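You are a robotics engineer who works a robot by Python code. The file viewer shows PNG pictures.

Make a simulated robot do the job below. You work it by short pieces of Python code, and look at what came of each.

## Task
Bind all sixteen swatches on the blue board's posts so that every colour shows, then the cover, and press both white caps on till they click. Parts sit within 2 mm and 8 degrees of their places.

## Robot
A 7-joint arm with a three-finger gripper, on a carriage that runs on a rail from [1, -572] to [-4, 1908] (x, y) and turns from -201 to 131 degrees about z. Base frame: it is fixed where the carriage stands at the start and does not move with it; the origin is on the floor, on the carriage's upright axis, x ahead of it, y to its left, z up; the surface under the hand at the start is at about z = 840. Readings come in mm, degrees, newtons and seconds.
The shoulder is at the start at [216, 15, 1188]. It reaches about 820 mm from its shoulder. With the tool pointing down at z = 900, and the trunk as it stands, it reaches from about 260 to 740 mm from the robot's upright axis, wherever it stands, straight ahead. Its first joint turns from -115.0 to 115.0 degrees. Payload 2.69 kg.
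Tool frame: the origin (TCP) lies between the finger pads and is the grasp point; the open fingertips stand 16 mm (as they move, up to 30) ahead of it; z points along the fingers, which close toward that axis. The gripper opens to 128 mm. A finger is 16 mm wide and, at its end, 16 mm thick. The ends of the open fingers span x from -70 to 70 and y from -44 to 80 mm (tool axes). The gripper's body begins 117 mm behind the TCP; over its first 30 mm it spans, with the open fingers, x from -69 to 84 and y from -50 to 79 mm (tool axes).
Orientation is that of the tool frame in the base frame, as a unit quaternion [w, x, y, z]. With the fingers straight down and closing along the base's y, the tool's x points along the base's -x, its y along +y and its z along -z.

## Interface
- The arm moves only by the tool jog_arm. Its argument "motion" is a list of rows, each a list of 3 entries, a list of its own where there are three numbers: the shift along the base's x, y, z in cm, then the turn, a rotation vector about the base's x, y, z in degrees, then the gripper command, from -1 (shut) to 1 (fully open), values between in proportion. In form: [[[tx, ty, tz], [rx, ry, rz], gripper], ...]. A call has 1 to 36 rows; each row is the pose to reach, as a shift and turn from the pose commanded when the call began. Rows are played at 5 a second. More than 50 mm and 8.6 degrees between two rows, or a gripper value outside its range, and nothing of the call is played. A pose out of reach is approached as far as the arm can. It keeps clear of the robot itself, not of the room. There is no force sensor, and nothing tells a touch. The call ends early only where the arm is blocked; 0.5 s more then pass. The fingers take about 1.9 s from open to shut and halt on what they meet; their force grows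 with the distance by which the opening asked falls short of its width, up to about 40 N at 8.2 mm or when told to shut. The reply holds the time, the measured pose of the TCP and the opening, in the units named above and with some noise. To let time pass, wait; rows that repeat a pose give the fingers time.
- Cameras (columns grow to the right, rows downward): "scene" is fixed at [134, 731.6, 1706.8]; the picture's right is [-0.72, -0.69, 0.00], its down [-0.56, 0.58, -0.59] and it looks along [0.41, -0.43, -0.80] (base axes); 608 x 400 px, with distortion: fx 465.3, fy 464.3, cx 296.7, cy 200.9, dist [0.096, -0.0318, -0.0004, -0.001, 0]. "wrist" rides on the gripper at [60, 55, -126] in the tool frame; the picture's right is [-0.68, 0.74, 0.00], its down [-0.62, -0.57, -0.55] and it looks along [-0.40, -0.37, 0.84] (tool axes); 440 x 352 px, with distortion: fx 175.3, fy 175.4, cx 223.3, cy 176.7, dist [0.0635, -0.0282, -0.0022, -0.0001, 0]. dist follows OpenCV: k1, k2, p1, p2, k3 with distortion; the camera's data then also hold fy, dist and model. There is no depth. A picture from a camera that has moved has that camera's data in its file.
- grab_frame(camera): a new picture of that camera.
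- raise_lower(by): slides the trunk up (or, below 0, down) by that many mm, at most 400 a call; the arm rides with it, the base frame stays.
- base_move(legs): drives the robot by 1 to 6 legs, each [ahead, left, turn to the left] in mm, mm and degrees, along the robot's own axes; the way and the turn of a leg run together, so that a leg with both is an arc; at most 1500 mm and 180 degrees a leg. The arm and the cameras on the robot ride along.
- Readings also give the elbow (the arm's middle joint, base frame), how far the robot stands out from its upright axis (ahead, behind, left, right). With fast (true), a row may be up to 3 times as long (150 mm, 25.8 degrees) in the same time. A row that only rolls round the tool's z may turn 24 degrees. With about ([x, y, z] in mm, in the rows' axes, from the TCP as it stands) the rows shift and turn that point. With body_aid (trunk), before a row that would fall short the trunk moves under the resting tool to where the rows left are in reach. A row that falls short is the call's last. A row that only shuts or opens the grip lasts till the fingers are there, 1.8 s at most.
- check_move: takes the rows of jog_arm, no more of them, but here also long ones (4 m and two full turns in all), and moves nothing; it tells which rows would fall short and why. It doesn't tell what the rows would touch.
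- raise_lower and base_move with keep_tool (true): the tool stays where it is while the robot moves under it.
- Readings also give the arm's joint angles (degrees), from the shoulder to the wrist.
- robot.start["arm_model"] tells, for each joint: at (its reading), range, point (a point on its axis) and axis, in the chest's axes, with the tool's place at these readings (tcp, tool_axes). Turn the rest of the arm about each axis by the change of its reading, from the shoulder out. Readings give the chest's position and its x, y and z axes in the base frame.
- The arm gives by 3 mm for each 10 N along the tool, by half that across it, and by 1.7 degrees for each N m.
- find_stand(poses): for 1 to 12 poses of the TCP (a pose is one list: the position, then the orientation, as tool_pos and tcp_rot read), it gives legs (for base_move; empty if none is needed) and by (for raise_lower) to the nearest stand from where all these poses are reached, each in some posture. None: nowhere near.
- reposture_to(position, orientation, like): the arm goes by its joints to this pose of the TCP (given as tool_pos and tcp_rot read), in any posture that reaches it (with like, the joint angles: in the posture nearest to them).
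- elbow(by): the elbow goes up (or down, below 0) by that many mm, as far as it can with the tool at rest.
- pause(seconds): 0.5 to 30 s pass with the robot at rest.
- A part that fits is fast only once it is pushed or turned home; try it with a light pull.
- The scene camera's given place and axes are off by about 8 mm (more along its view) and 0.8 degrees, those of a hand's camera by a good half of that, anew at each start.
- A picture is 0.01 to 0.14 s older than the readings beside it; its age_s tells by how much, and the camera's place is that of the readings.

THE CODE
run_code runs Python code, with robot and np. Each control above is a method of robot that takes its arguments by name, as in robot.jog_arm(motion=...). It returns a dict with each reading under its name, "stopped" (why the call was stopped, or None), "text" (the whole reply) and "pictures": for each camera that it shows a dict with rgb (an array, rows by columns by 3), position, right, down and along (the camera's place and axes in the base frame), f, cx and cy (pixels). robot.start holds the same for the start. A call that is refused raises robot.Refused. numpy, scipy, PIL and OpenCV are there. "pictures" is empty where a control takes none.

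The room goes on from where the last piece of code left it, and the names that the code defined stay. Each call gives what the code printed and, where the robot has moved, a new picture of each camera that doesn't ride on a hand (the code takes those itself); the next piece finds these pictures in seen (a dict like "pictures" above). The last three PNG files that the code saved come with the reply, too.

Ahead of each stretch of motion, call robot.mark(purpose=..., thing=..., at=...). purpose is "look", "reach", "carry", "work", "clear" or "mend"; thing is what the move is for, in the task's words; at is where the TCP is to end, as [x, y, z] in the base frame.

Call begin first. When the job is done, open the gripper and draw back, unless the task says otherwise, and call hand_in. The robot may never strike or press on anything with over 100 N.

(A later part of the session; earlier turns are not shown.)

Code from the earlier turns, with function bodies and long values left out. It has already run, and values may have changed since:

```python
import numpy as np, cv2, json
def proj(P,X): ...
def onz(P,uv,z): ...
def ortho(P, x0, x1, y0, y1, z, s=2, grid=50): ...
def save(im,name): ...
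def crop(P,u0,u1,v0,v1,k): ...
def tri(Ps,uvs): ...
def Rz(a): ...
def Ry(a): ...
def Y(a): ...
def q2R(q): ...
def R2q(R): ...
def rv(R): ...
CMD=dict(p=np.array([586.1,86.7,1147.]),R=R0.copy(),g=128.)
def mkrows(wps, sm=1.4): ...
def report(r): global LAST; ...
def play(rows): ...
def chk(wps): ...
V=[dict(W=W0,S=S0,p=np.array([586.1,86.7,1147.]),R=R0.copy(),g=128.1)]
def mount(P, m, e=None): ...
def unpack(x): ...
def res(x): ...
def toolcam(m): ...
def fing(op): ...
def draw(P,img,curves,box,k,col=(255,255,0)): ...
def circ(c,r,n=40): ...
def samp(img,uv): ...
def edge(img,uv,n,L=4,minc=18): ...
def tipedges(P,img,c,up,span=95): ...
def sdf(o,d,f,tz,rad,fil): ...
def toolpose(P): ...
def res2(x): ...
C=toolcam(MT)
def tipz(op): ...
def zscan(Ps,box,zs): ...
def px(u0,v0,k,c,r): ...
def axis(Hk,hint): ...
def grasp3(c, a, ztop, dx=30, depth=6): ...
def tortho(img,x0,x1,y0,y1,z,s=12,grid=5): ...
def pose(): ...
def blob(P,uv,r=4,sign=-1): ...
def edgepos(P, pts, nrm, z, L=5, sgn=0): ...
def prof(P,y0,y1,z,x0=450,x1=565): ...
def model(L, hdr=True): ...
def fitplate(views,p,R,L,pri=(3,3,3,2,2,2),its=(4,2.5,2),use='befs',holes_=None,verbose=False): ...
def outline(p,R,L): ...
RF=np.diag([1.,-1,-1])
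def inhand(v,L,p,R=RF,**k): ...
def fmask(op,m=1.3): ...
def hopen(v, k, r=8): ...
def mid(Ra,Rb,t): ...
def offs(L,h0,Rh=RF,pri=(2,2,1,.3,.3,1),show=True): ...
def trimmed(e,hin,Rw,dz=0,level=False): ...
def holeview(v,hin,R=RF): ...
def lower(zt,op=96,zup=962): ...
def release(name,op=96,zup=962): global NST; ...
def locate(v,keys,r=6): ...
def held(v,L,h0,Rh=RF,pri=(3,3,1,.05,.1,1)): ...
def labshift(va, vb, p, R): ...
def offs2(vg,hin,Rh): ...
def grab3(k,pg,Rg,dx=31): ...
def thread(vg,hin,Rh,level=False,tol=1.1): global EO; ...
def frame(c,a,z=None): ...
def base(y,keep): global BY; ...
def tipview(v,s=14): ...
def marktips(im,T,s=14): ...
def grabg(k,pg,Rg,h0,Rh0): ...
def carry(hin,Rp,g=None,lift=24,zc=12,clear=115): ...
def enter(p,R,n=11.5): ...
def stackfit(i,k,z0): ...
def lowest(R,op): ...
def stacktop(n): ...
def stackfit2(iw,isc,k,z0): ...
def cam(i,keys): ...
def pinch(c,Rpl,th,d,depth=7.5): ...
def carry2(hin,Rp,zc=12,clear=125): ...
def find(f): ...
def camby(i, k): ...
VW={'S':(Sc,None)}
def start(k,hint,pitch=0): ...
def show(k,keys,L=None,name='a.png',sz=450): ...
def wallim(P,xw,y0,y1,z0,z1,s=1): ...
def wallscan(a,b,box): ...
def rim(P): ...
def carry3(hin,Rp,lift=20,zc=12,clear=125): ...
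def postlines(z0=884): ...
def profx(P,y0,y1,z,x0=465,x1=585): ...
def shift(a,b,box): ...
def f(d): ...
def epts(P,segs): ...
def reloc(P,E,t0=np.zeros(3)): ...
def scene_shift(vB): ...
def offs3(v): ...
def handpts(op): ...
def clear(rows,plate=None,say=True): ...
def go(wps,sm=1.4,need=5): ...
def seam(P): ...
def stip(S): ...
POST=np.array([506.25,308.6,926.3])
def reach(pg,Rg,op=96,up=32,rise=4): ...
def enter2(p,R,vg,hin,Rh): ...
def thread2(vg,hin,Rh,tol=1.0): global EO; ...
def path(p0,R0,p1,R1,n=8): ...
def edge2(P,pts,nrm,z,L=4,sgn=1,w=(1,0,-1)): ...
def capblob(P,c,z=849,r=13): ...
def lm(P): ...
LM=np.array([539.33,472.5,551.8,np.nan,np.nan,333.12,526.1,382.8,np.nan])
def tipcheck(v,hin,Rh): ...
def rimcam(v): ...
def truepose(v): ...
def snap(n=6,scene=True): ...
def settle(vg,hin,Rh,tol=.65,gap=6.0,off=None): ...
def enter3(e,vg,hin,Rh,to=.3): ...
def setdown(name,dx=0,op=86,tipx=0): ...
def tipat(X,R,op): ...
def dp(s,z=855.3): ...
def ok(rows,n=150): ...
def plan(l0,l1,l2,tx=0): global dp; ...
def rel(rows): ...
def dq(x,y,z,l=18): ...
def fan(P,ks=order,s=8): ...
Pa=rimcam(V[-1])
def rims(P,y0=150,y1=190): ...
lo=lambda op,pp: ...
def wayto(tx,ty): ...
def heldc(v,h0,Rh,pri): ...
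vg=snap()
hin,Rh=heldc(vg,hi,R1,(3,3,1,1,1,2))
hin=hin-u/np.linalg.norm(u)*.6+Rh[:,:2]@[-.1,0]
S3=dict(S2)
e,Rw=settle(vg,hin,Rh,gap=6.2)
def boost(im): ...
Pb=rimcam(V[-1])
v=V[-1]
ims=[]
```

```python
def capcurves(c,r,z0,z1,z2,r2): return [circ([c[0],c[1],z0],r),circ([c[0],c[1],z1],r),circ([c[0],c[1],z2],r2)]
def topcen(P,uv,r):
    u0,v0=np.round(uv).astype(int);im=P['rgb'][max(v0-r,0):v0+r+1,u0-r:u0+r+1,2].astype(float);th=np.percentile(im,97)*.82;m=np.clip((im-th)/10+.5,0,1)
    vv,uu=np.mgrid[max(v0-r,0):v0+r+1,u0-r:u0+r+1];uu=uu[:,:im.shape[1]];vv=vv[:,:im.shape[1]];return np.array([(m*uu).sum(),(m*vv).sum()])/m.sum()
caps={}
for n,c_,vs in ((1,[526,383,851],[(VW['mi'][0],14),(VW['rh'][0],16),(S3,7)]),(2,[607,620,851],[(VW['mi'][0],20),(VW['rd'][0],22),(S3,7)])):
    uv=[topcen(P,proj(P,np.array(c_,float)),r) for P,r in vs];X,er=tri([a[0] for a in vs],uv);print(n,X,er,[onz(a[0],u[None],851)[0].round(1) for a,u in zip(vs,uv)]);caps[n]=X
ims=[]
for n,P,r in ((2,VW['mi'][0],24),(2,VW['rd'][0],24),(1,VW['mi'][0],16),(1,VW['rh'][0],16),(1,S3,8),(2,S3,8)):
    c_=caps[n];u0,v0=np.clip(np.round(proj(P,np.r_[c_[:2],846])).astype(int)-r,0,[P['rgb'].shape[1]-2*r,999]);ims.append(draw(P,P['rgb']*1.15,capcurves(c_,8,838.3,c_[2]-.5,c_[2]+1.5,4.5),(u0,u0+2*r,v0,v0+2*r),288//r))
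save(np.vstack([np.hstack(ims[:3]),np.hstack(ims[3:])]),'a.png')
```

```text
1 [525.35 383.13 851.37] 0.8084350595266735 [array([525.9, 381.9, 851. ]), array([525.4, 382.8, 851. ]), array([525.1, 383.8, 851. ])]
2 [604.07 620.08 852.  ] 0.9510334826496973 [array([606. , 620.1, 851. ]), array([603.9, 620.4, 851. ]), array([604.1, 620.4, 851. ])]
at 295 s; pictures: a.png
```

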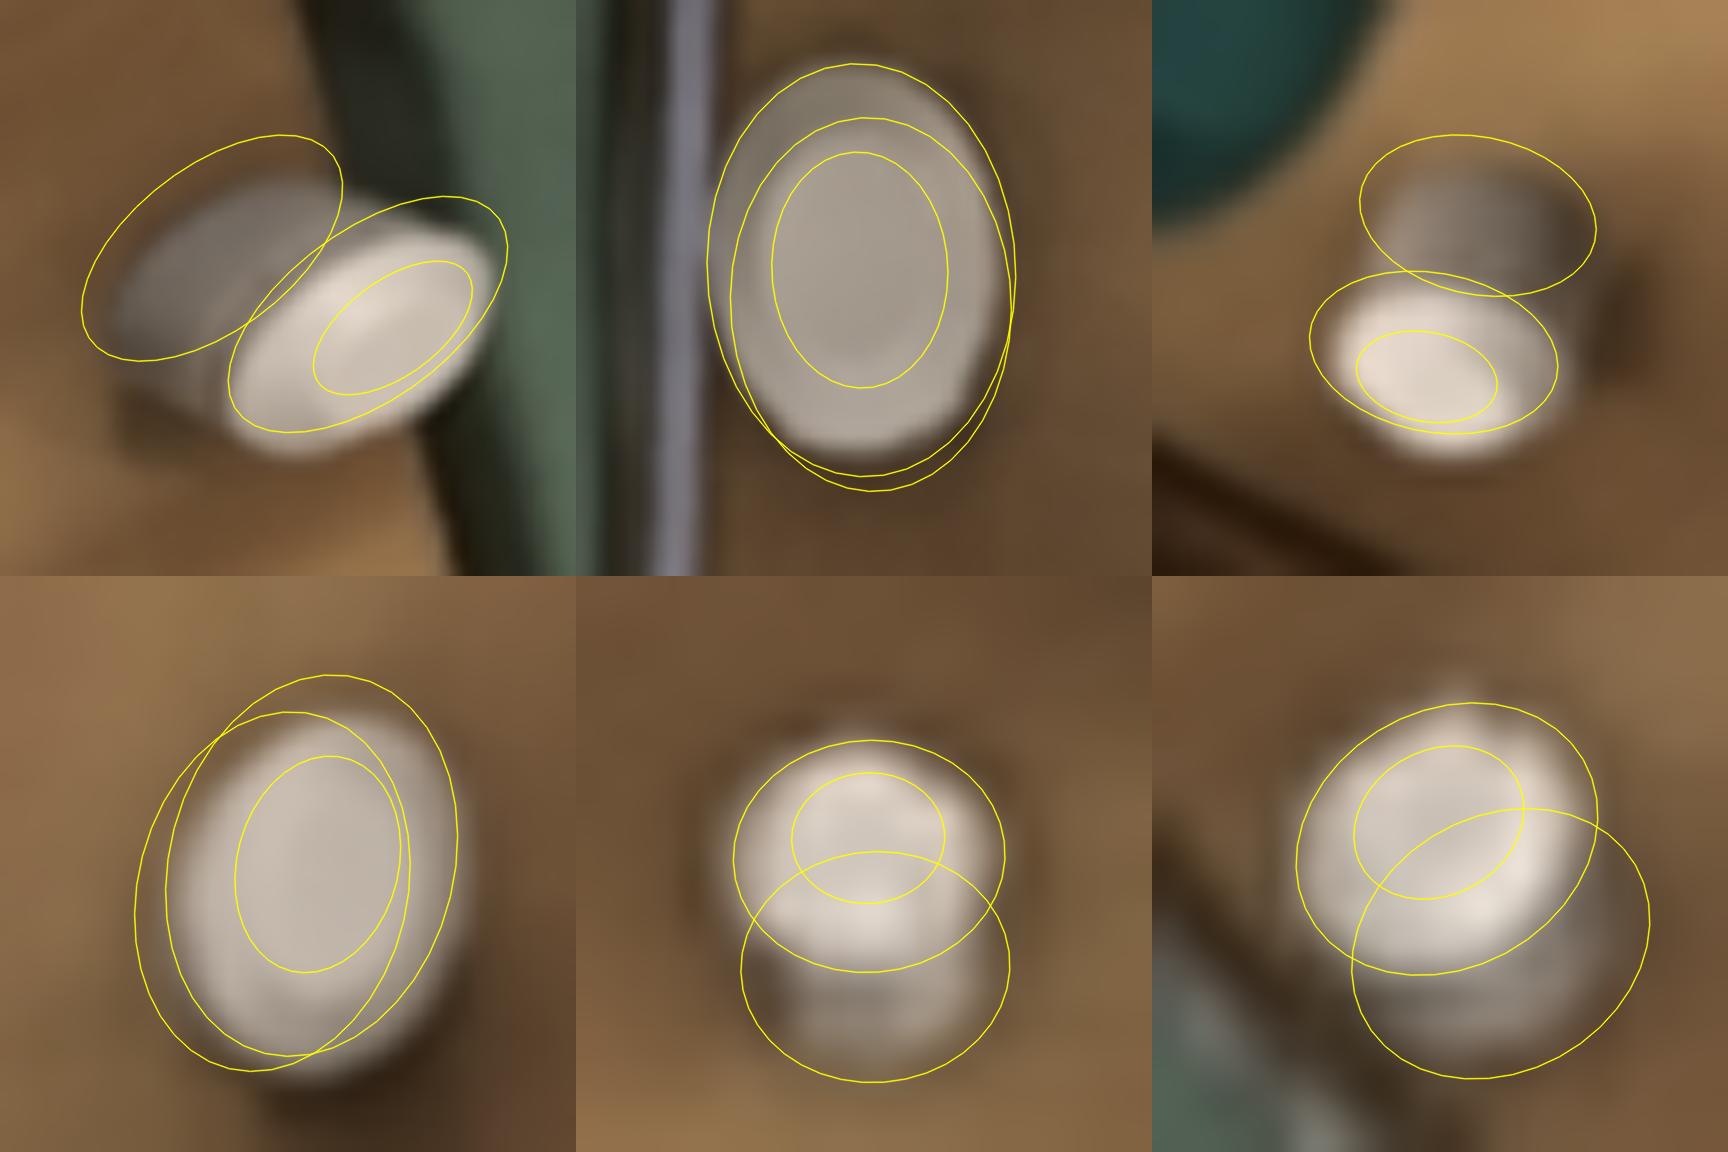

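```python
NST=17
def Hd(h): return Rz(h)@RF
print(Hd(90))
c1=np.array([525.7,382.9]);Rg=Hd(90);pg=np.r_[c1+[-.6,-.4],872.]
p0=CMD['p'].copy()
W_=[(np.r_[pg[0]-4,pg[1]-6,p0[2]],mid(CMD['R'],Rg,.8),44,26),(pg+[0,0,24],Rg,34,24),(pg,Rg,34,11)]
rows=mkrows(W_);print(ok(rows));c_=clear(rows);assert c_['stack']>5
robot.mark(purpose='reach',thing='white cap',at=[round(x) for x in pg])
go(W_);v=snap()
def capc(x,y,zb): return [circ([x,y,zb],7.5),circ([x,y,zb-11.7],7.5),circ([x,y,zb-13.5],4.3)]
save(draw(C,v['W']['rgb']*1.2,capc(0,0,33.7),(190,270,110,190),12),'a.png')
save(cv2.resize(v['W']['rgb'],(1100,880),interpolation=cv2.INTER_CUBIC),'b.png')
```

```text
[[ 0.  1.  0.]
 [ 1. -0.  0.]
 [ 0.  0. -1.]]
every row is in reach
clearance {'post': 17.4, 'stack': 13.6, 'wall': 99.0, 'low': 842.1}
clearance {'post': 17.4, 'stack': 13.6, 'wall': 99.0, 'low': 842.1}
t 297.8 pos [525.  382.5 871.3] err [-0.1  0.  -0.7] rot err [ 0.41 -0.24  0.  ] grip 34.3 j [24.8, -67.1, 61.1, 81.0, -11.1, 43.8, 121.2] stopped None
  settled 0 at [525.93 380.94 870.05] err [ 0.83 -1.56 -1.95] rot [ 0.2  -0.15 -0.01]
at 298 s; pictures: scene, a.png, b.png
```

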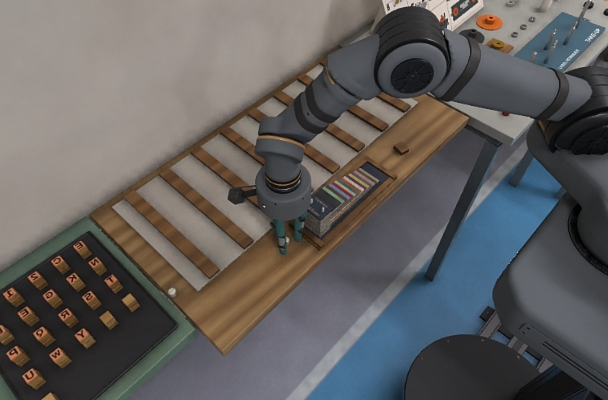

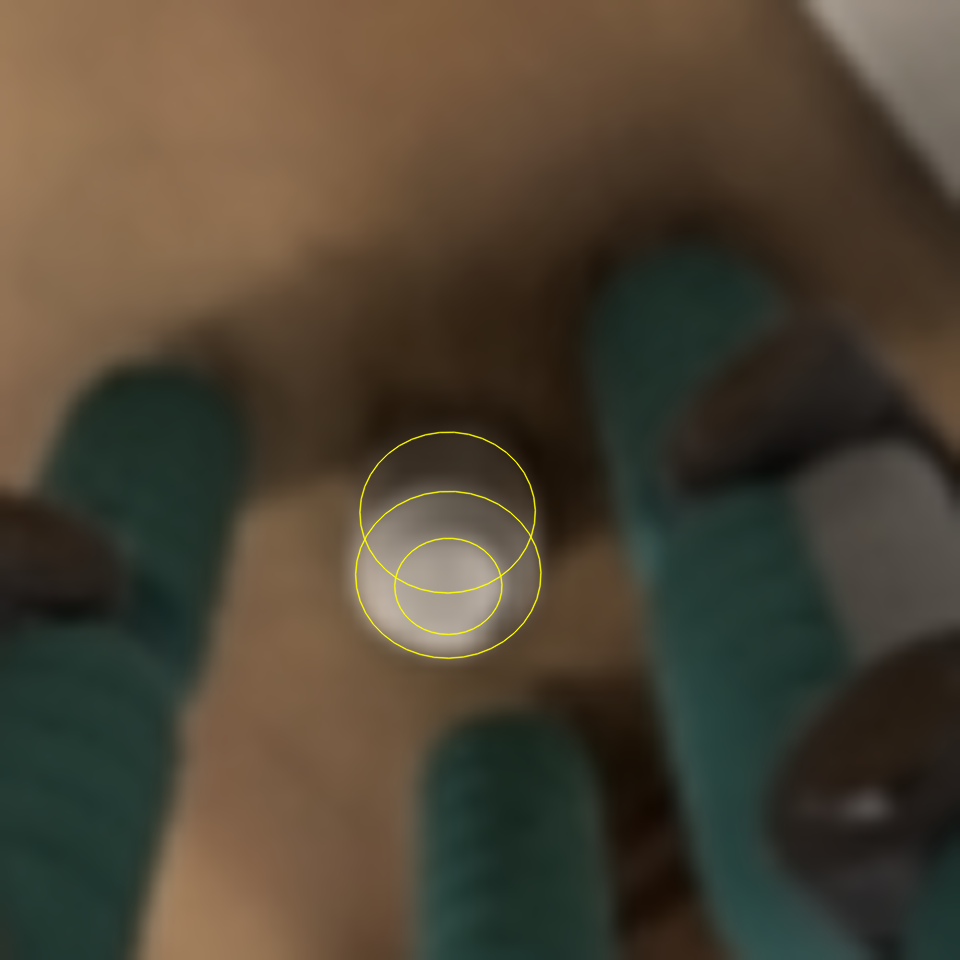

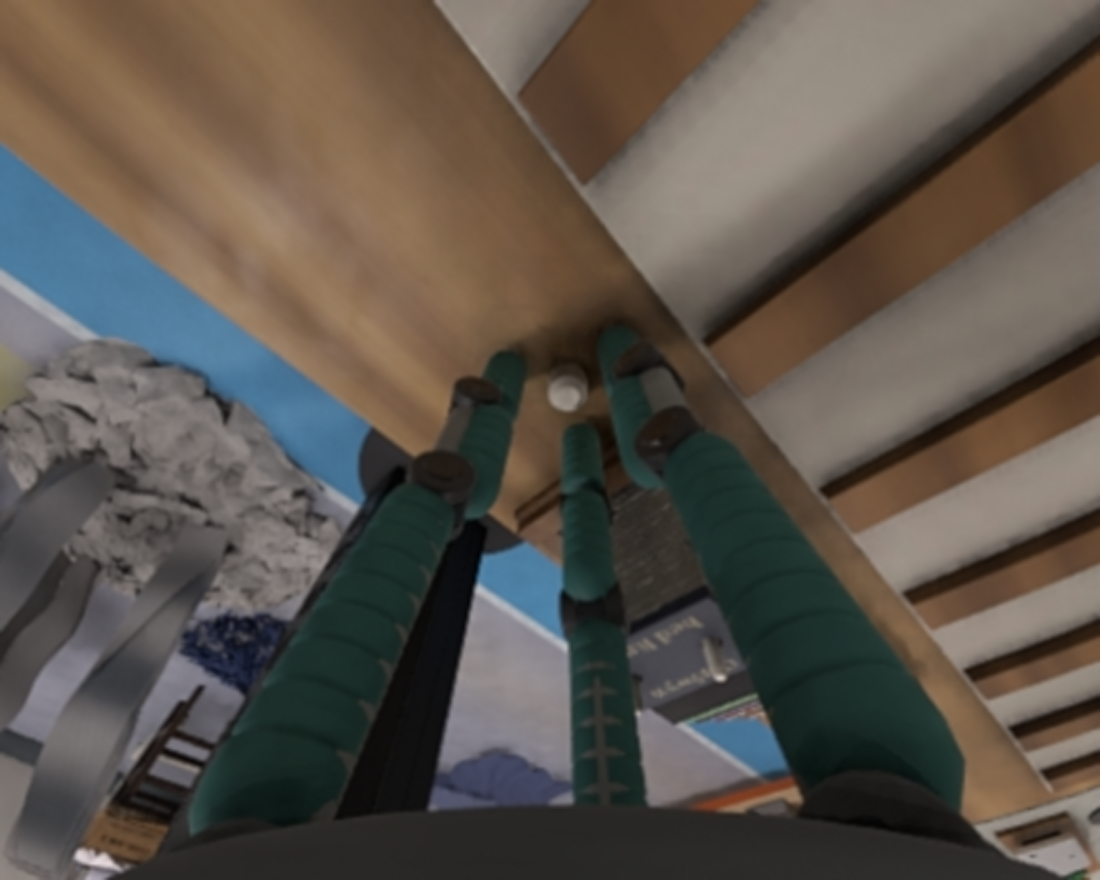

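```python
q=pg+[0,0,.7];play([(q,Rg,22),(q,Rg,6)]);vg=snap()
zb=(vg['p'][2]+vg['tz']+CMD['p'][2])/3-838.3;print('bottom at tool z',zb)
save(draw(C,vg['W']['rgb']*1.5,capc(0,0,zb),(190,270,110,190),12),'a.png')
```

```text
t 299.4 pos [524.9 382.4 872.1] err [-0.2 -0.1 -0.6] rot err [ 0.41 -0.24  0.  ] grip 14.6 j [24.7, -66.9, 61.0, 80.9, -11.2, 44.0, 121.2] stopped None
  settled 0 at [526.87 381.68 873.  ] err [ 1.77 -0.82  0.3 ] rot [ 0.08 -0.12  0.  ]
bottom at tool z 34.299768381484
at 299 s; pictures: scene, a.png
```

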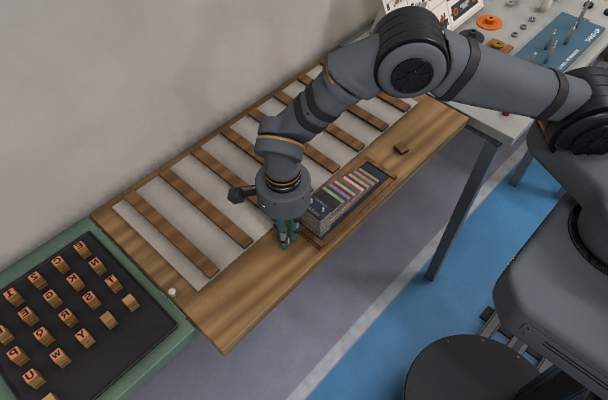

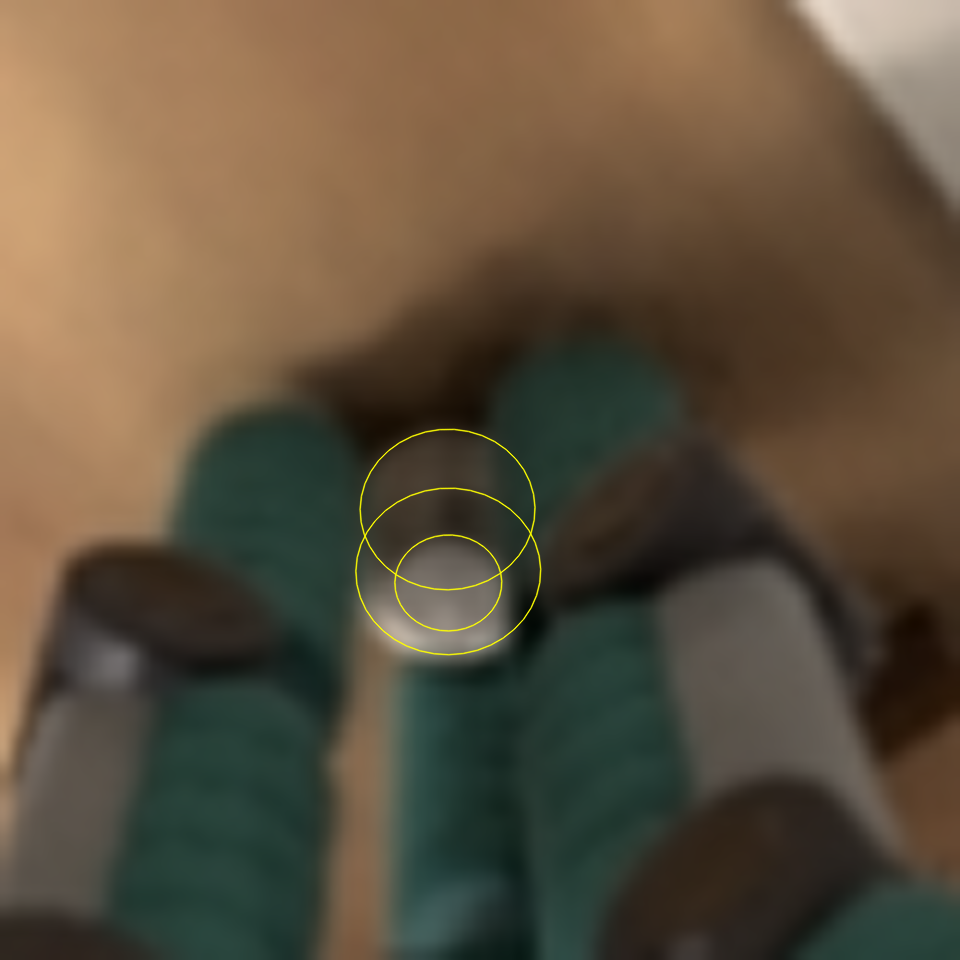

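```python
zb=34.1;PF=np.array([506.45+16,308.6,926.3]);PN=np.array([506.45-16,308.6,926.3])
tg=PF+[-.6,-.35,19+zb]
robot.mark(purpose='carry',thing='white cap',at=[round(x) for x in PF+[0,0,zb-10]])
p0=CMD['p'].copy()
go([(p0+[0,0,16],None,None,12),(np.r_[524,374,955],None,None,30),(np.r_[523,345,985],None,None,26),(tg+[0,0,5],None,None,20),(tg,None,None,6)])
v=snap(10);iH1=len(V)-1
LM[6]=np.nan;LM[7]=np.nan
pt,Rt=truepose(v);print(pt-PF)
Pq=rimcam(v)
im=draw(Pq,v['W']['rgb']*1.6,[circ(PF,2.3),circ(PN,2.3),circ(PF-[0,0,10.3],3.3),circ(PN-[0,0,10.3],3.3)],(180,280,80,180),10)
save(im,'a.png');save(cv2.resize(v['W']['rgb'],(1100,880),interpolation=cv2.INTER_CUBIC),'b.png')
```

```text
clearance {'post': 22.9, 'stack': 20.9, 'wall': 99.0, 'low': 844.6}
t 301.8 pos [522.  308.7 977.5] err [ 0.15  0.45 -1.9 ] rot err [ 0.41 -0.08  0.  ] grip 14.6 j [32.1, -68.1, 41.7, 92.9, -13.7, 52.8, 112.4] stopped None
  settled 0 at [521.22 308.3  977.82] err [-0.63  0.05 -1.58] rot [ 0.27 -0.11 -0.11]
   marks x [-0.48 -0.85 -0.66   nan] y [0.65  nan]
[-0.57 -0.95 52.23]
   marks x [-0.48 -0.85 -0.66   nan] y [0.65  nan]
at 302 s; pictures: scene, a.png, b.png
```

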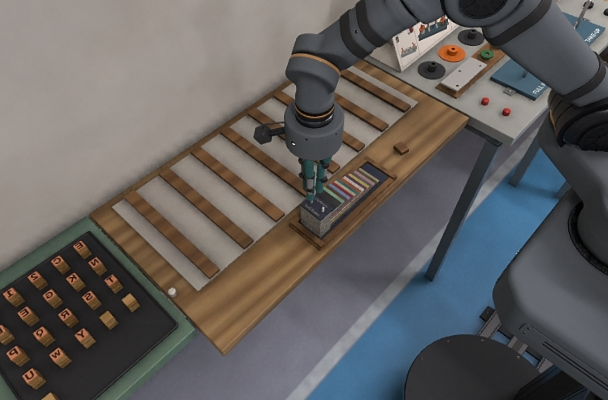

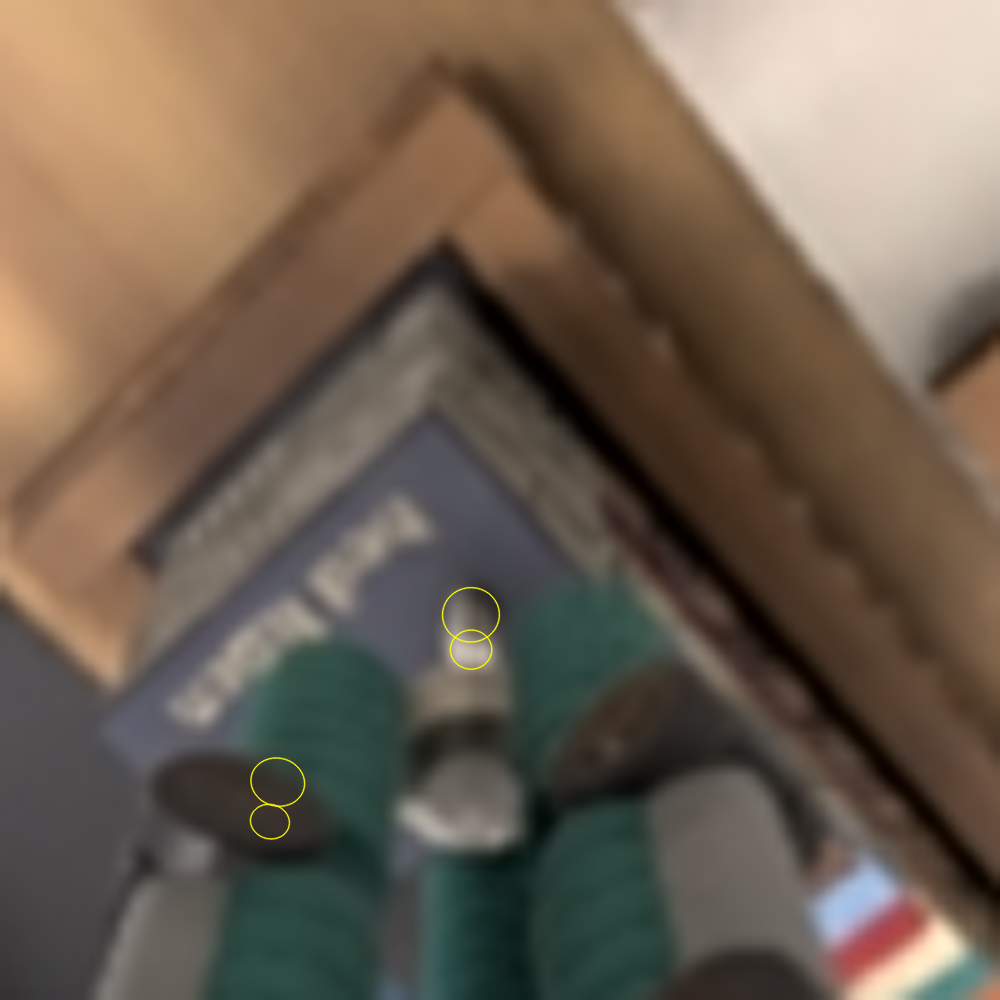

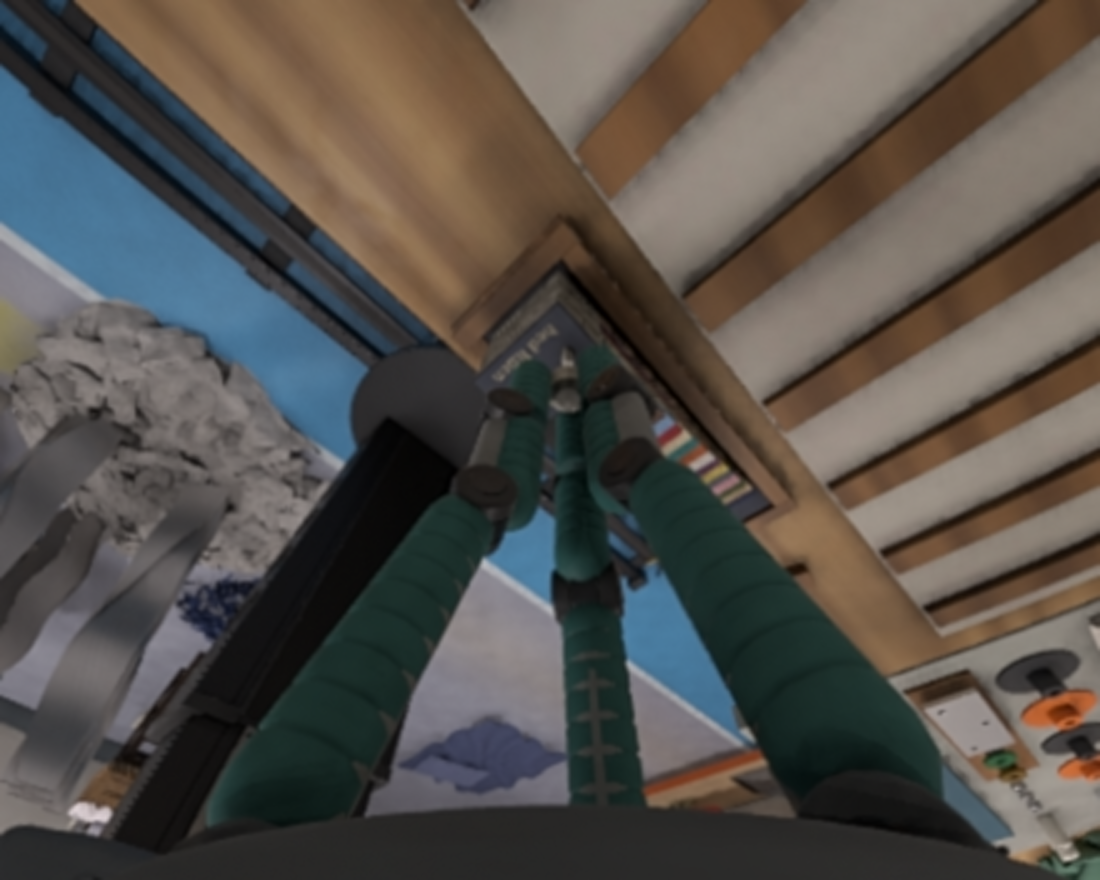

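```python
def capoff(Pt,v=None):
    v=v or snap(8);pt,Rt=truepose(v);e=pt+Rt@[0,0,zb]-Pt;print('cap offset',e);return e
def capsettle(Pt,gap=2.3,tol=.55):
    e=capoff(Pt,V[-1]);p=CMD['p']-e+[0,0,gap]
    go([(p+[0,0,5],None,None,8),(p,None,None,4)],need=0)
    for i in range(3):
        e=capoff(Pt)
        if np.linalg.norm(e[:2])<tol: return e
        assert np.linalg.norm(e[:2])<3
        play([(CMD['p']-e*[.75,.75,0],CMD['R'],CMD['g'])])
    return capoff(Pt)
e=capsettle(PF)
Pq=rimcam(V[-1]);save(draw(Pq,V[-1]['W']['rgb']*1.6,[circ(PF,2.3),circ(PF-[0,0,10.3],3.3)]+outline(np.r_[POST[:2],916],Rz(90),20)[:1],(180,280,80,180),10),'a.png')
```

```text
marks x [-0.48 -0.85 -0.66   nan] y [0.65  nan]
cap offset [-0.5  -0.79 18.13]
clearance {'post': 8.1, 'stack': 18.7, 'wall': 99.0, 'low': 934.7}
t 303.0 pos [521.2 309.7 964.8] err [-1.15  0.66  1.23] rot err [ 0.41 -0.24  0.  ] grip 14.6 j [32.4, -68.5, 43.6, 93.2, -12.9, 50.1, 113.3] stopped None
  settled 0 at [522.37 308.22 962.39] err [ 0.02 -0.81 -1.18] rot [ 0.26 -0.15  0.04]
   marks x [0.45 0.22 0.47  nan] y [-0.03   nan]
cap offset [-0.37 -0.19  3.18]
   marks x [0.45 0.22 0.47  nan] y [-0.03   nan]
at 303 s; pictures: scene, a.png
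```

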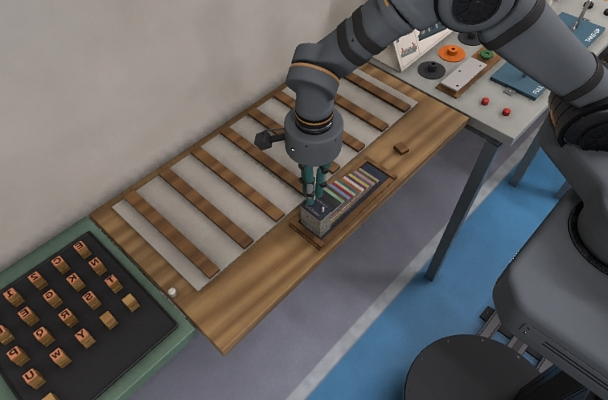

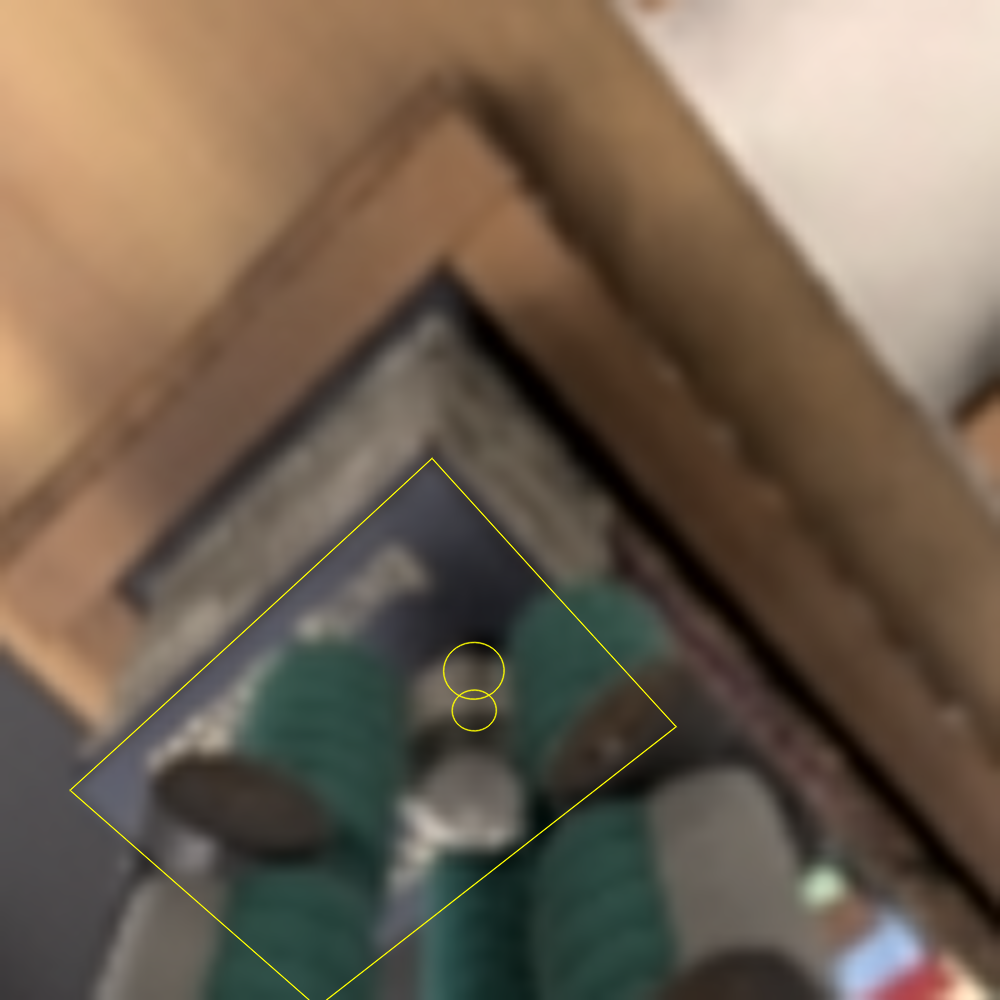

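```python
def zrep():
    v=snap(8);z=(v['p'][2]+v['tz'])/2;print('cmd',round(CMD['p'][2],1),'z',round(z,1),'lag',round(z-CMD['p'][2],1),'cap bottom',round(z-zb,1));return z
p=CMD['p']-e*[.6,.6,0];R=CMD['R'];g=CMD['g']
robot.mark(purpose='work',thing='white cap',at=[round(PF[0]),round(PF[1]),round(916+zb)])
play([(p+[0,0,-z],R,g) for z in (1.5,3.5,5.5,8)]);z=zrep();capoff(PF,V[-1])
save(np.hstack([crop(V[-2]['W'],190,270,100,180,10),crop(V[-1]['W'],190,270,100,180,10)])*1.6,'a.png')
```

```text
t 304.1 pos [522.1 309.8 955.4] err [-0.48  0.65 -0.17] rot err [ 0.24 -0.08  0.  ] grip 14.6 j [32.3, -68.4, 44.8, 93.0, -12.6, 49.0, 113.6] stopped None
  settled 0 at [522.57 309.61 955.58] err [-0.01  0.46  0.01] rot [ 0.12 -0.1  -0.05]
cmd 955.6 z 955.5 lag -0.1 cap bottom 921.4
   marks x [0.21 0.33 0.23  nan] y [0.88  nan]
cap offset [-0.08  0.2  -4.87]
at 304 s; pictures: scene, a.png
```

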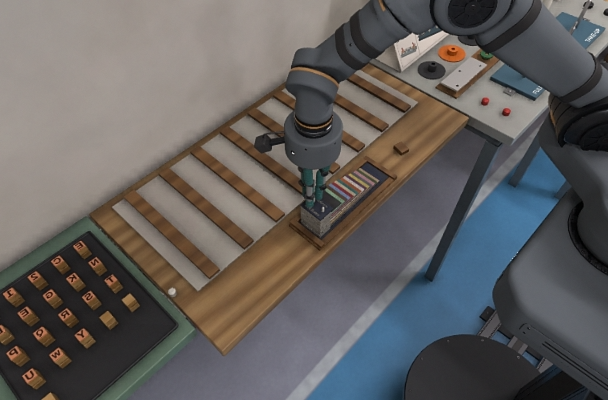

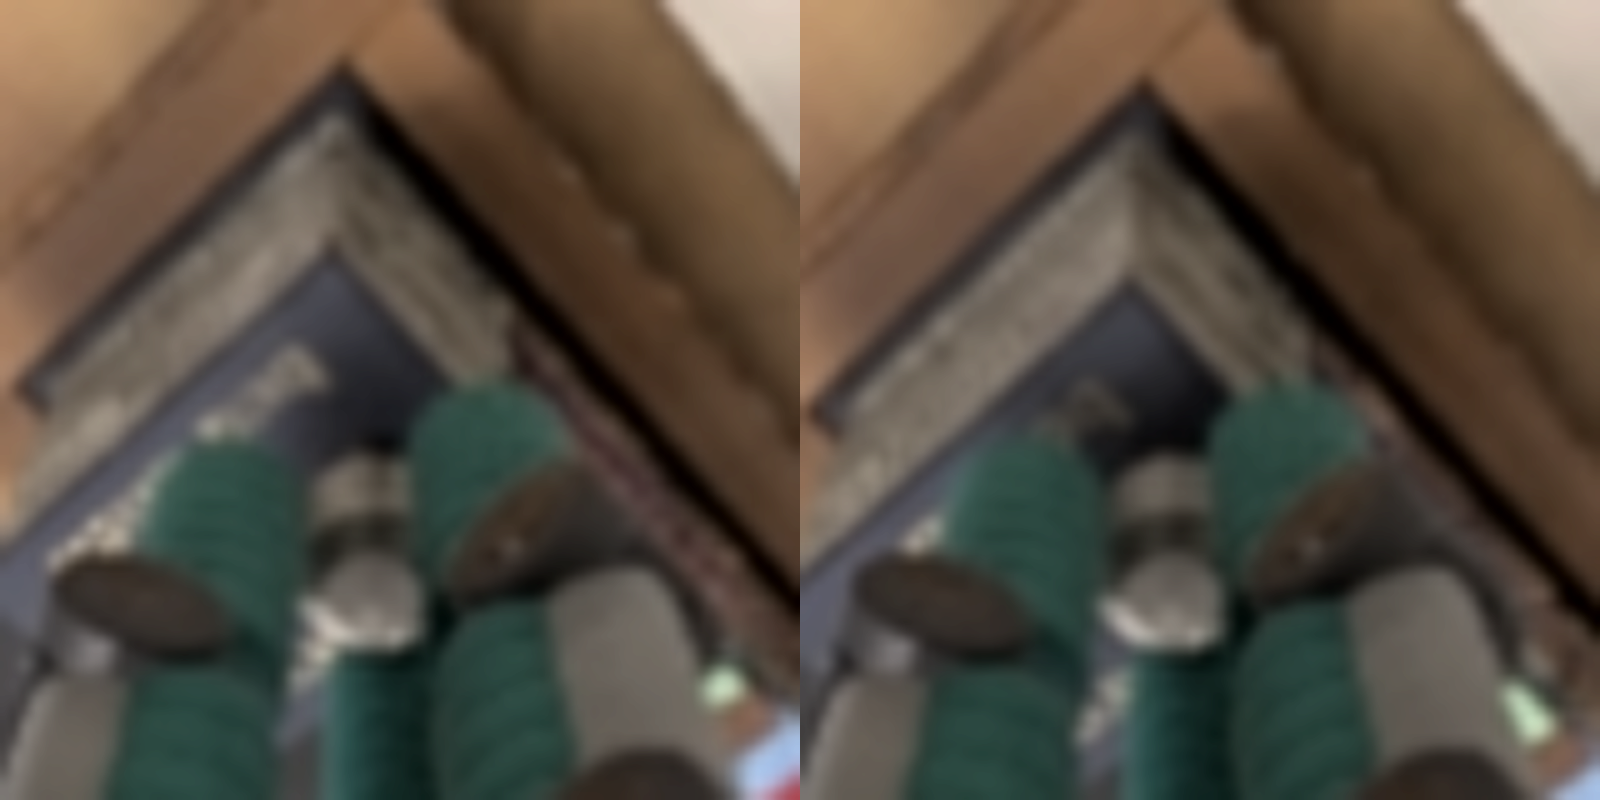

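```python
p=CMD['p'].copy();play([(np.r_[p[:2],z_],R,g) for z_ in (953,950.5,948,946,944)]);z=zrep();capoff(PF,V[-1]);iP1=len(V)-1
Pq=rimcam(V[-1])
save(np.hstack([crop(V[-2]['W'],190,270,100,180,10),crop(V[-1]['W'],190,270,100,180,10)])*1.6,'a.png')
S3['rgb']=V[-1]['S']['rgb'];save(crop(S3,290,345,180,235,16)*1.3,'b.png')
```

```text
t 305.3 pos [521.4 308.  952.2] err [-1.18 -1.15  8.2 ] rot err [ 0.41 -0.24  0.  ] grip 14.6 j [32.3, -68.2, 45.6, 92.8, -12.3, 48.1, 113.7] stopped None
  settled 0 at [522.84 307.39 951.44] err [ 0.26 -1.76  7.44] rot [ 0.2  -0.27  0.05]
cmd 944.0 z 951.8 lag 7.8 cap bottom 917.7
   marks x [0.32 0.15 0.24  nan] y [-1.12   nan]
cap offset [ 0.31  0.03 -8.58]
   marks x [0.32 0.15 0.24  nan] y [-1.12   nan]
at 305 s; pictures: scene, a.png, b.png
```

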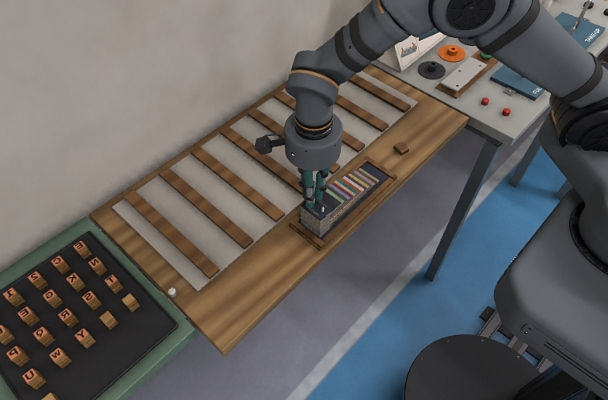

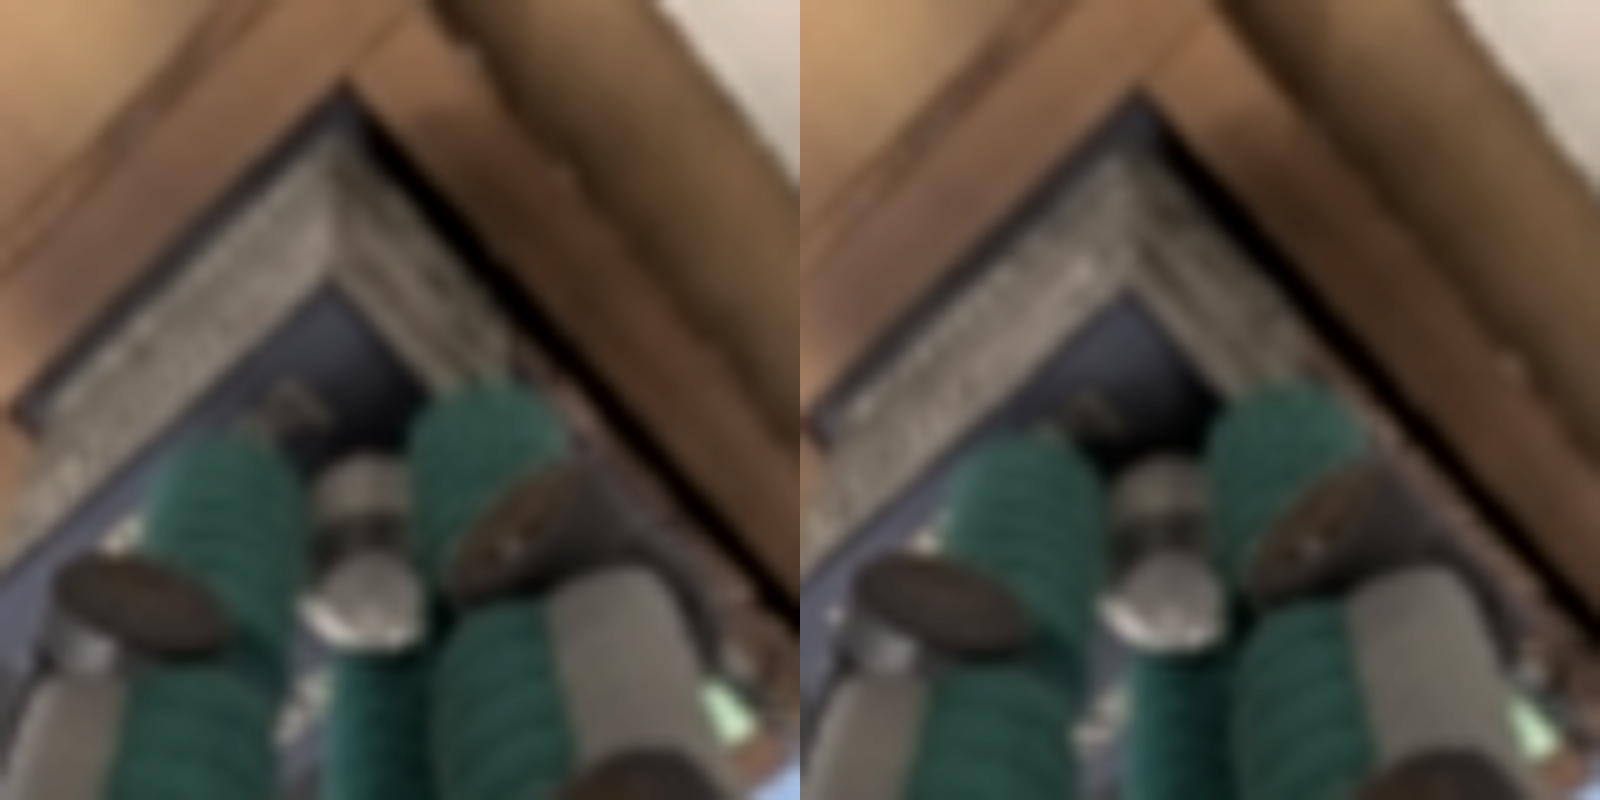

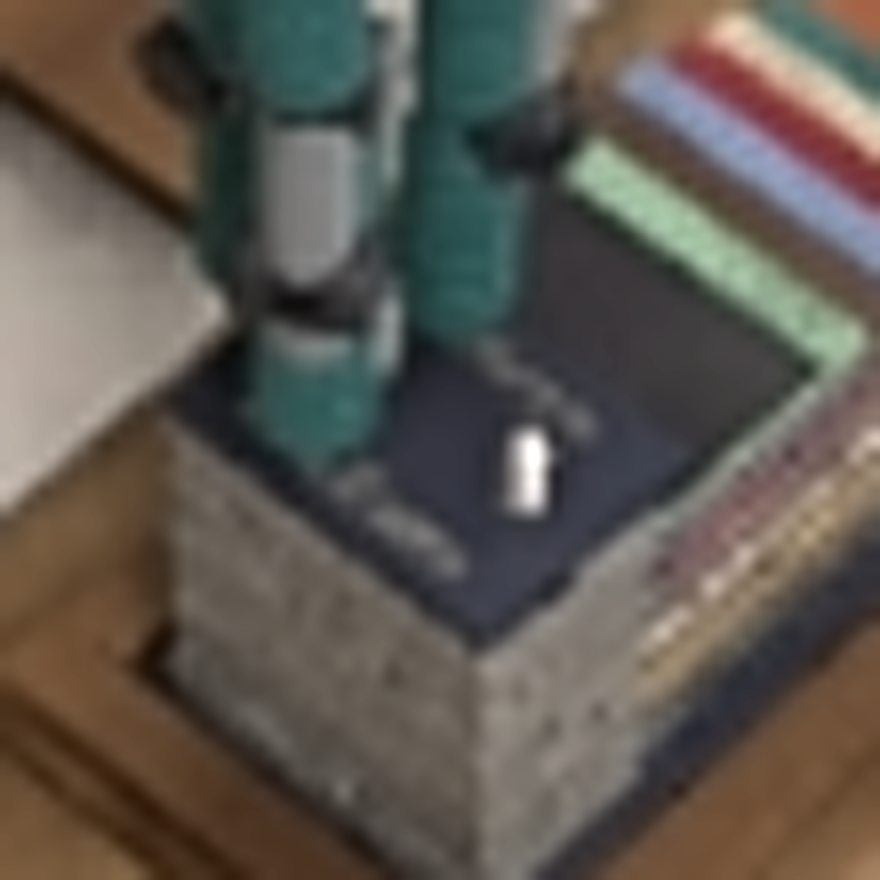

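```python
def handdz(va,vb):
    # vertical travel of the gripper between two scene pictures, mm
    c=va['p']+[0,0,150];u,w=np.round(proj(S3,c)).astype(int);box=(slice(w-12,w+16),slice(u-18,u+18))
    a,b=[x['S']['rgb'].mean(2).astype(np.float32) for x in (va,vb)]
    Wm=np.array([[1,0,box[1].start],[0,1,box[0].start]],np.float32)
    cc,Wm=cv2.findTransformECC(a[box],b,Wm,cv2.MOTION_TRANSLATION,(3,100,1e-6),None,3)
    d=Wm[:,2]-[box[1].start,box[0].start];j=proj(S3,c+[0,0,1])-proj(S3,c);return float(d@j/(j@j))
print('last steps',handdz(V[iP1-2],V[iP1-1]),handdz(V[iP1-1],V[iP1]))
play([(np.r_[p[:2],z_],R,g) for z_ in (942,940.5,939.5)]);z=zrep();print('dz',handdz(V[iP1],V[-1]));iP2=len(V)-1
save(np.hstack([crop(V[-2]['W'],190,270,100,180,10),crop(V[-1]['W'],190,270,100,180,10)])*1.6,'a.png')
```

```text
last steps 4.15157080960897 -4.919986347838111
t 306.0 pos [521.3 308.1 952. ] err [-1.28 -1.05 12.5 ] rot err [ 0.41 -0.41 -0.16] grip 14.6 j [32.5, -68.5, 45.6, 93.0, -12.2, 47.6, 114.1] stopped None
  settled 0 at [523.33 308.38 951.24] err [ 0.75 -0.77 11.74] rot [ 0.31 -0.56 -0.09]
cmd 939.5 z 951.6 lag 12.1 cap bottom 917.5
dz -0.8127093574372356
at 306 s; pictures: scene, a.png
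```

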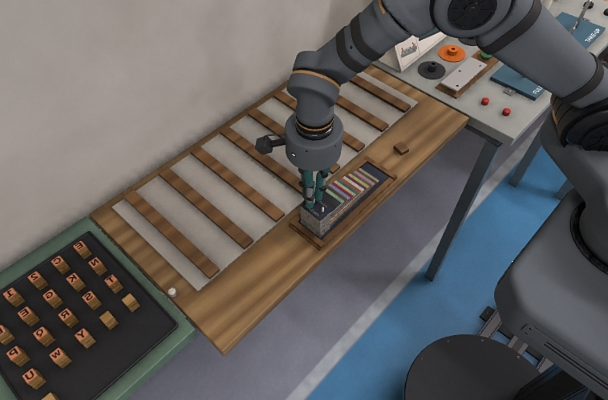

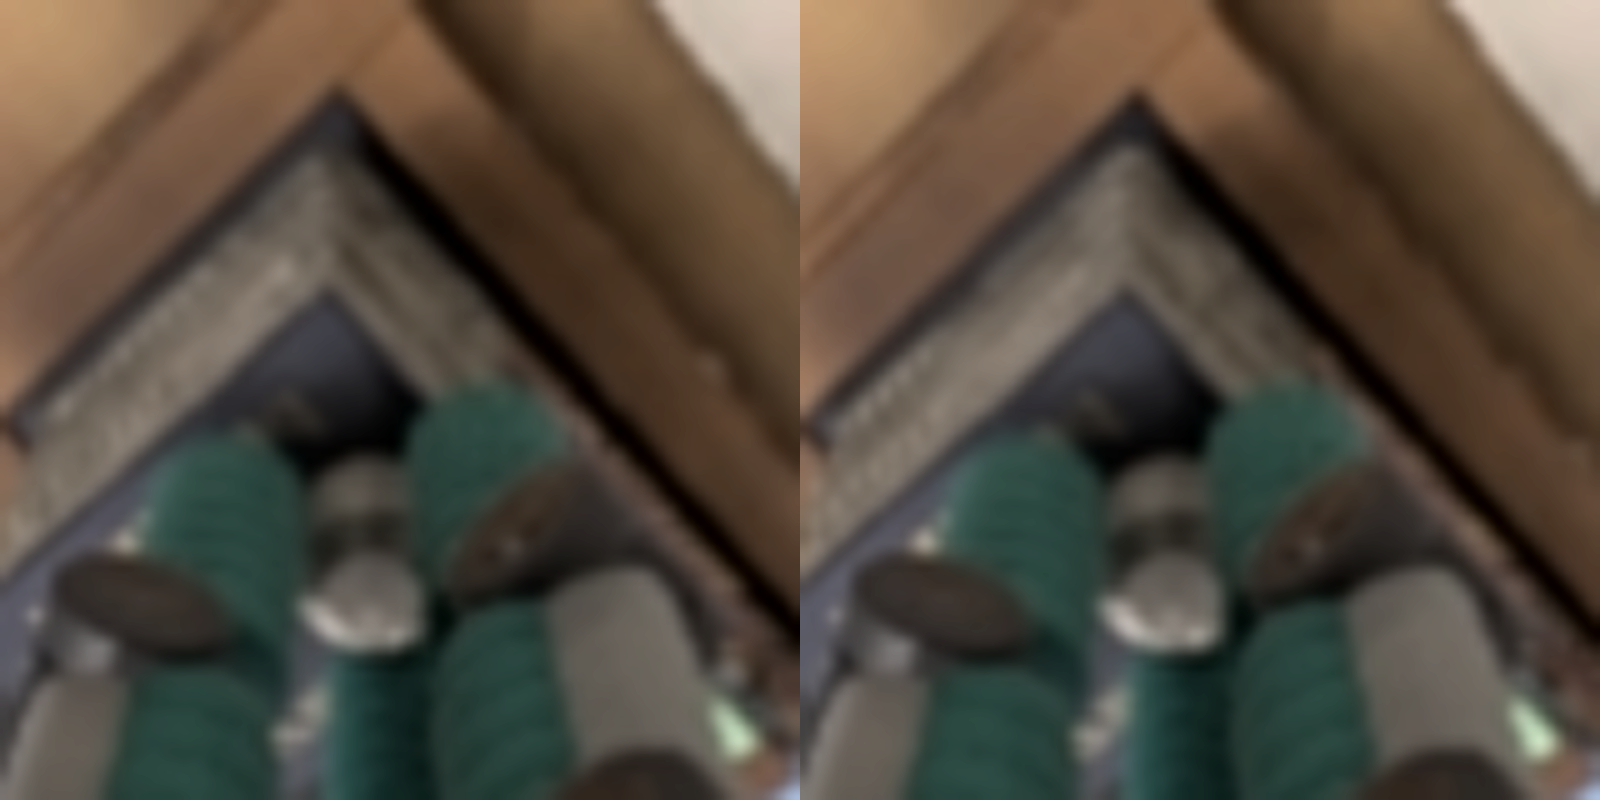

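```python
play([(np.r_[p[:2],z_],R,g) for z_ in (945,950,952.5,954.8)]);z=zrep();iU=len(V)-1
def shiftbox(va,vb,box):
    u0,u1,v0,v1=box;a,b=[x['W']['rgb'].mean(2).astype(np.float32) for x in (va,vb)]
    Wm=np.array([[1,0,u0],[0,1,v0]],np.float32);cc,Wm=cv2.findTransformECC(a[v0:v1,u0:u1],b,Wm,cv2.MOTION_TRANSLATION,(3,100,1e-6),None,3);return (Wm[:,2]-[u0,v0]).round(2)
for n,box in (('cover corner',(212,234,122,137)),('tray corner',(210,238,88,109)),('cap',(221,231,152,166))):
    print(n,'5mm-in -> pressed',shiftbox(V[iP1-1],V[iP2],box),'pressed -> pulled',shiftbox(V[iP2],V[iU],box))
save(np.hstack([crop(V[iP2]['W'],190,270,90,180,10),crop(V[-1]['W'],190,270,90,180,10)])*1.6,'a.png')
save(np.hstack([crop(V[iP2]['S'],285,345,185,255,14),crop(V[-1]['S'],285,345,185,255,14)])*1.3,'b.png')
```

```text
t 307.1 pos [521.3 308.6 954.3] err [-1.28 -0.55 -0.5 ] rot err [ 0.41 -0.08  0.  ] grip 14.6 j [32.3, -68.3, 44.9, 93.4, -12.4, 48.3, 113.8] stopped None
  settled 0 at [522.52 307.86 953.6 ] err [-0.06 -1.29 -1.2 ] rot [ 0.18 -0.21  0.04]
cmd 954.8 z 954.0 lag -0.8 cap bottom 919.9
cover corner 5mm-in -> pressed [-0.19  1.49] pressed -> pulled [-0.14 -0.49]
tray corner 5mm-in -> pressed [-0.71  1.09] pressed -> pulled [ 0.07 -1.01]
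cap 5mm-in -> pressed [ 0.12 -0.05] pressed -> pulled [ 0.02 -0.07]
at 307 s; pictures: scene, a.png, b.png
```

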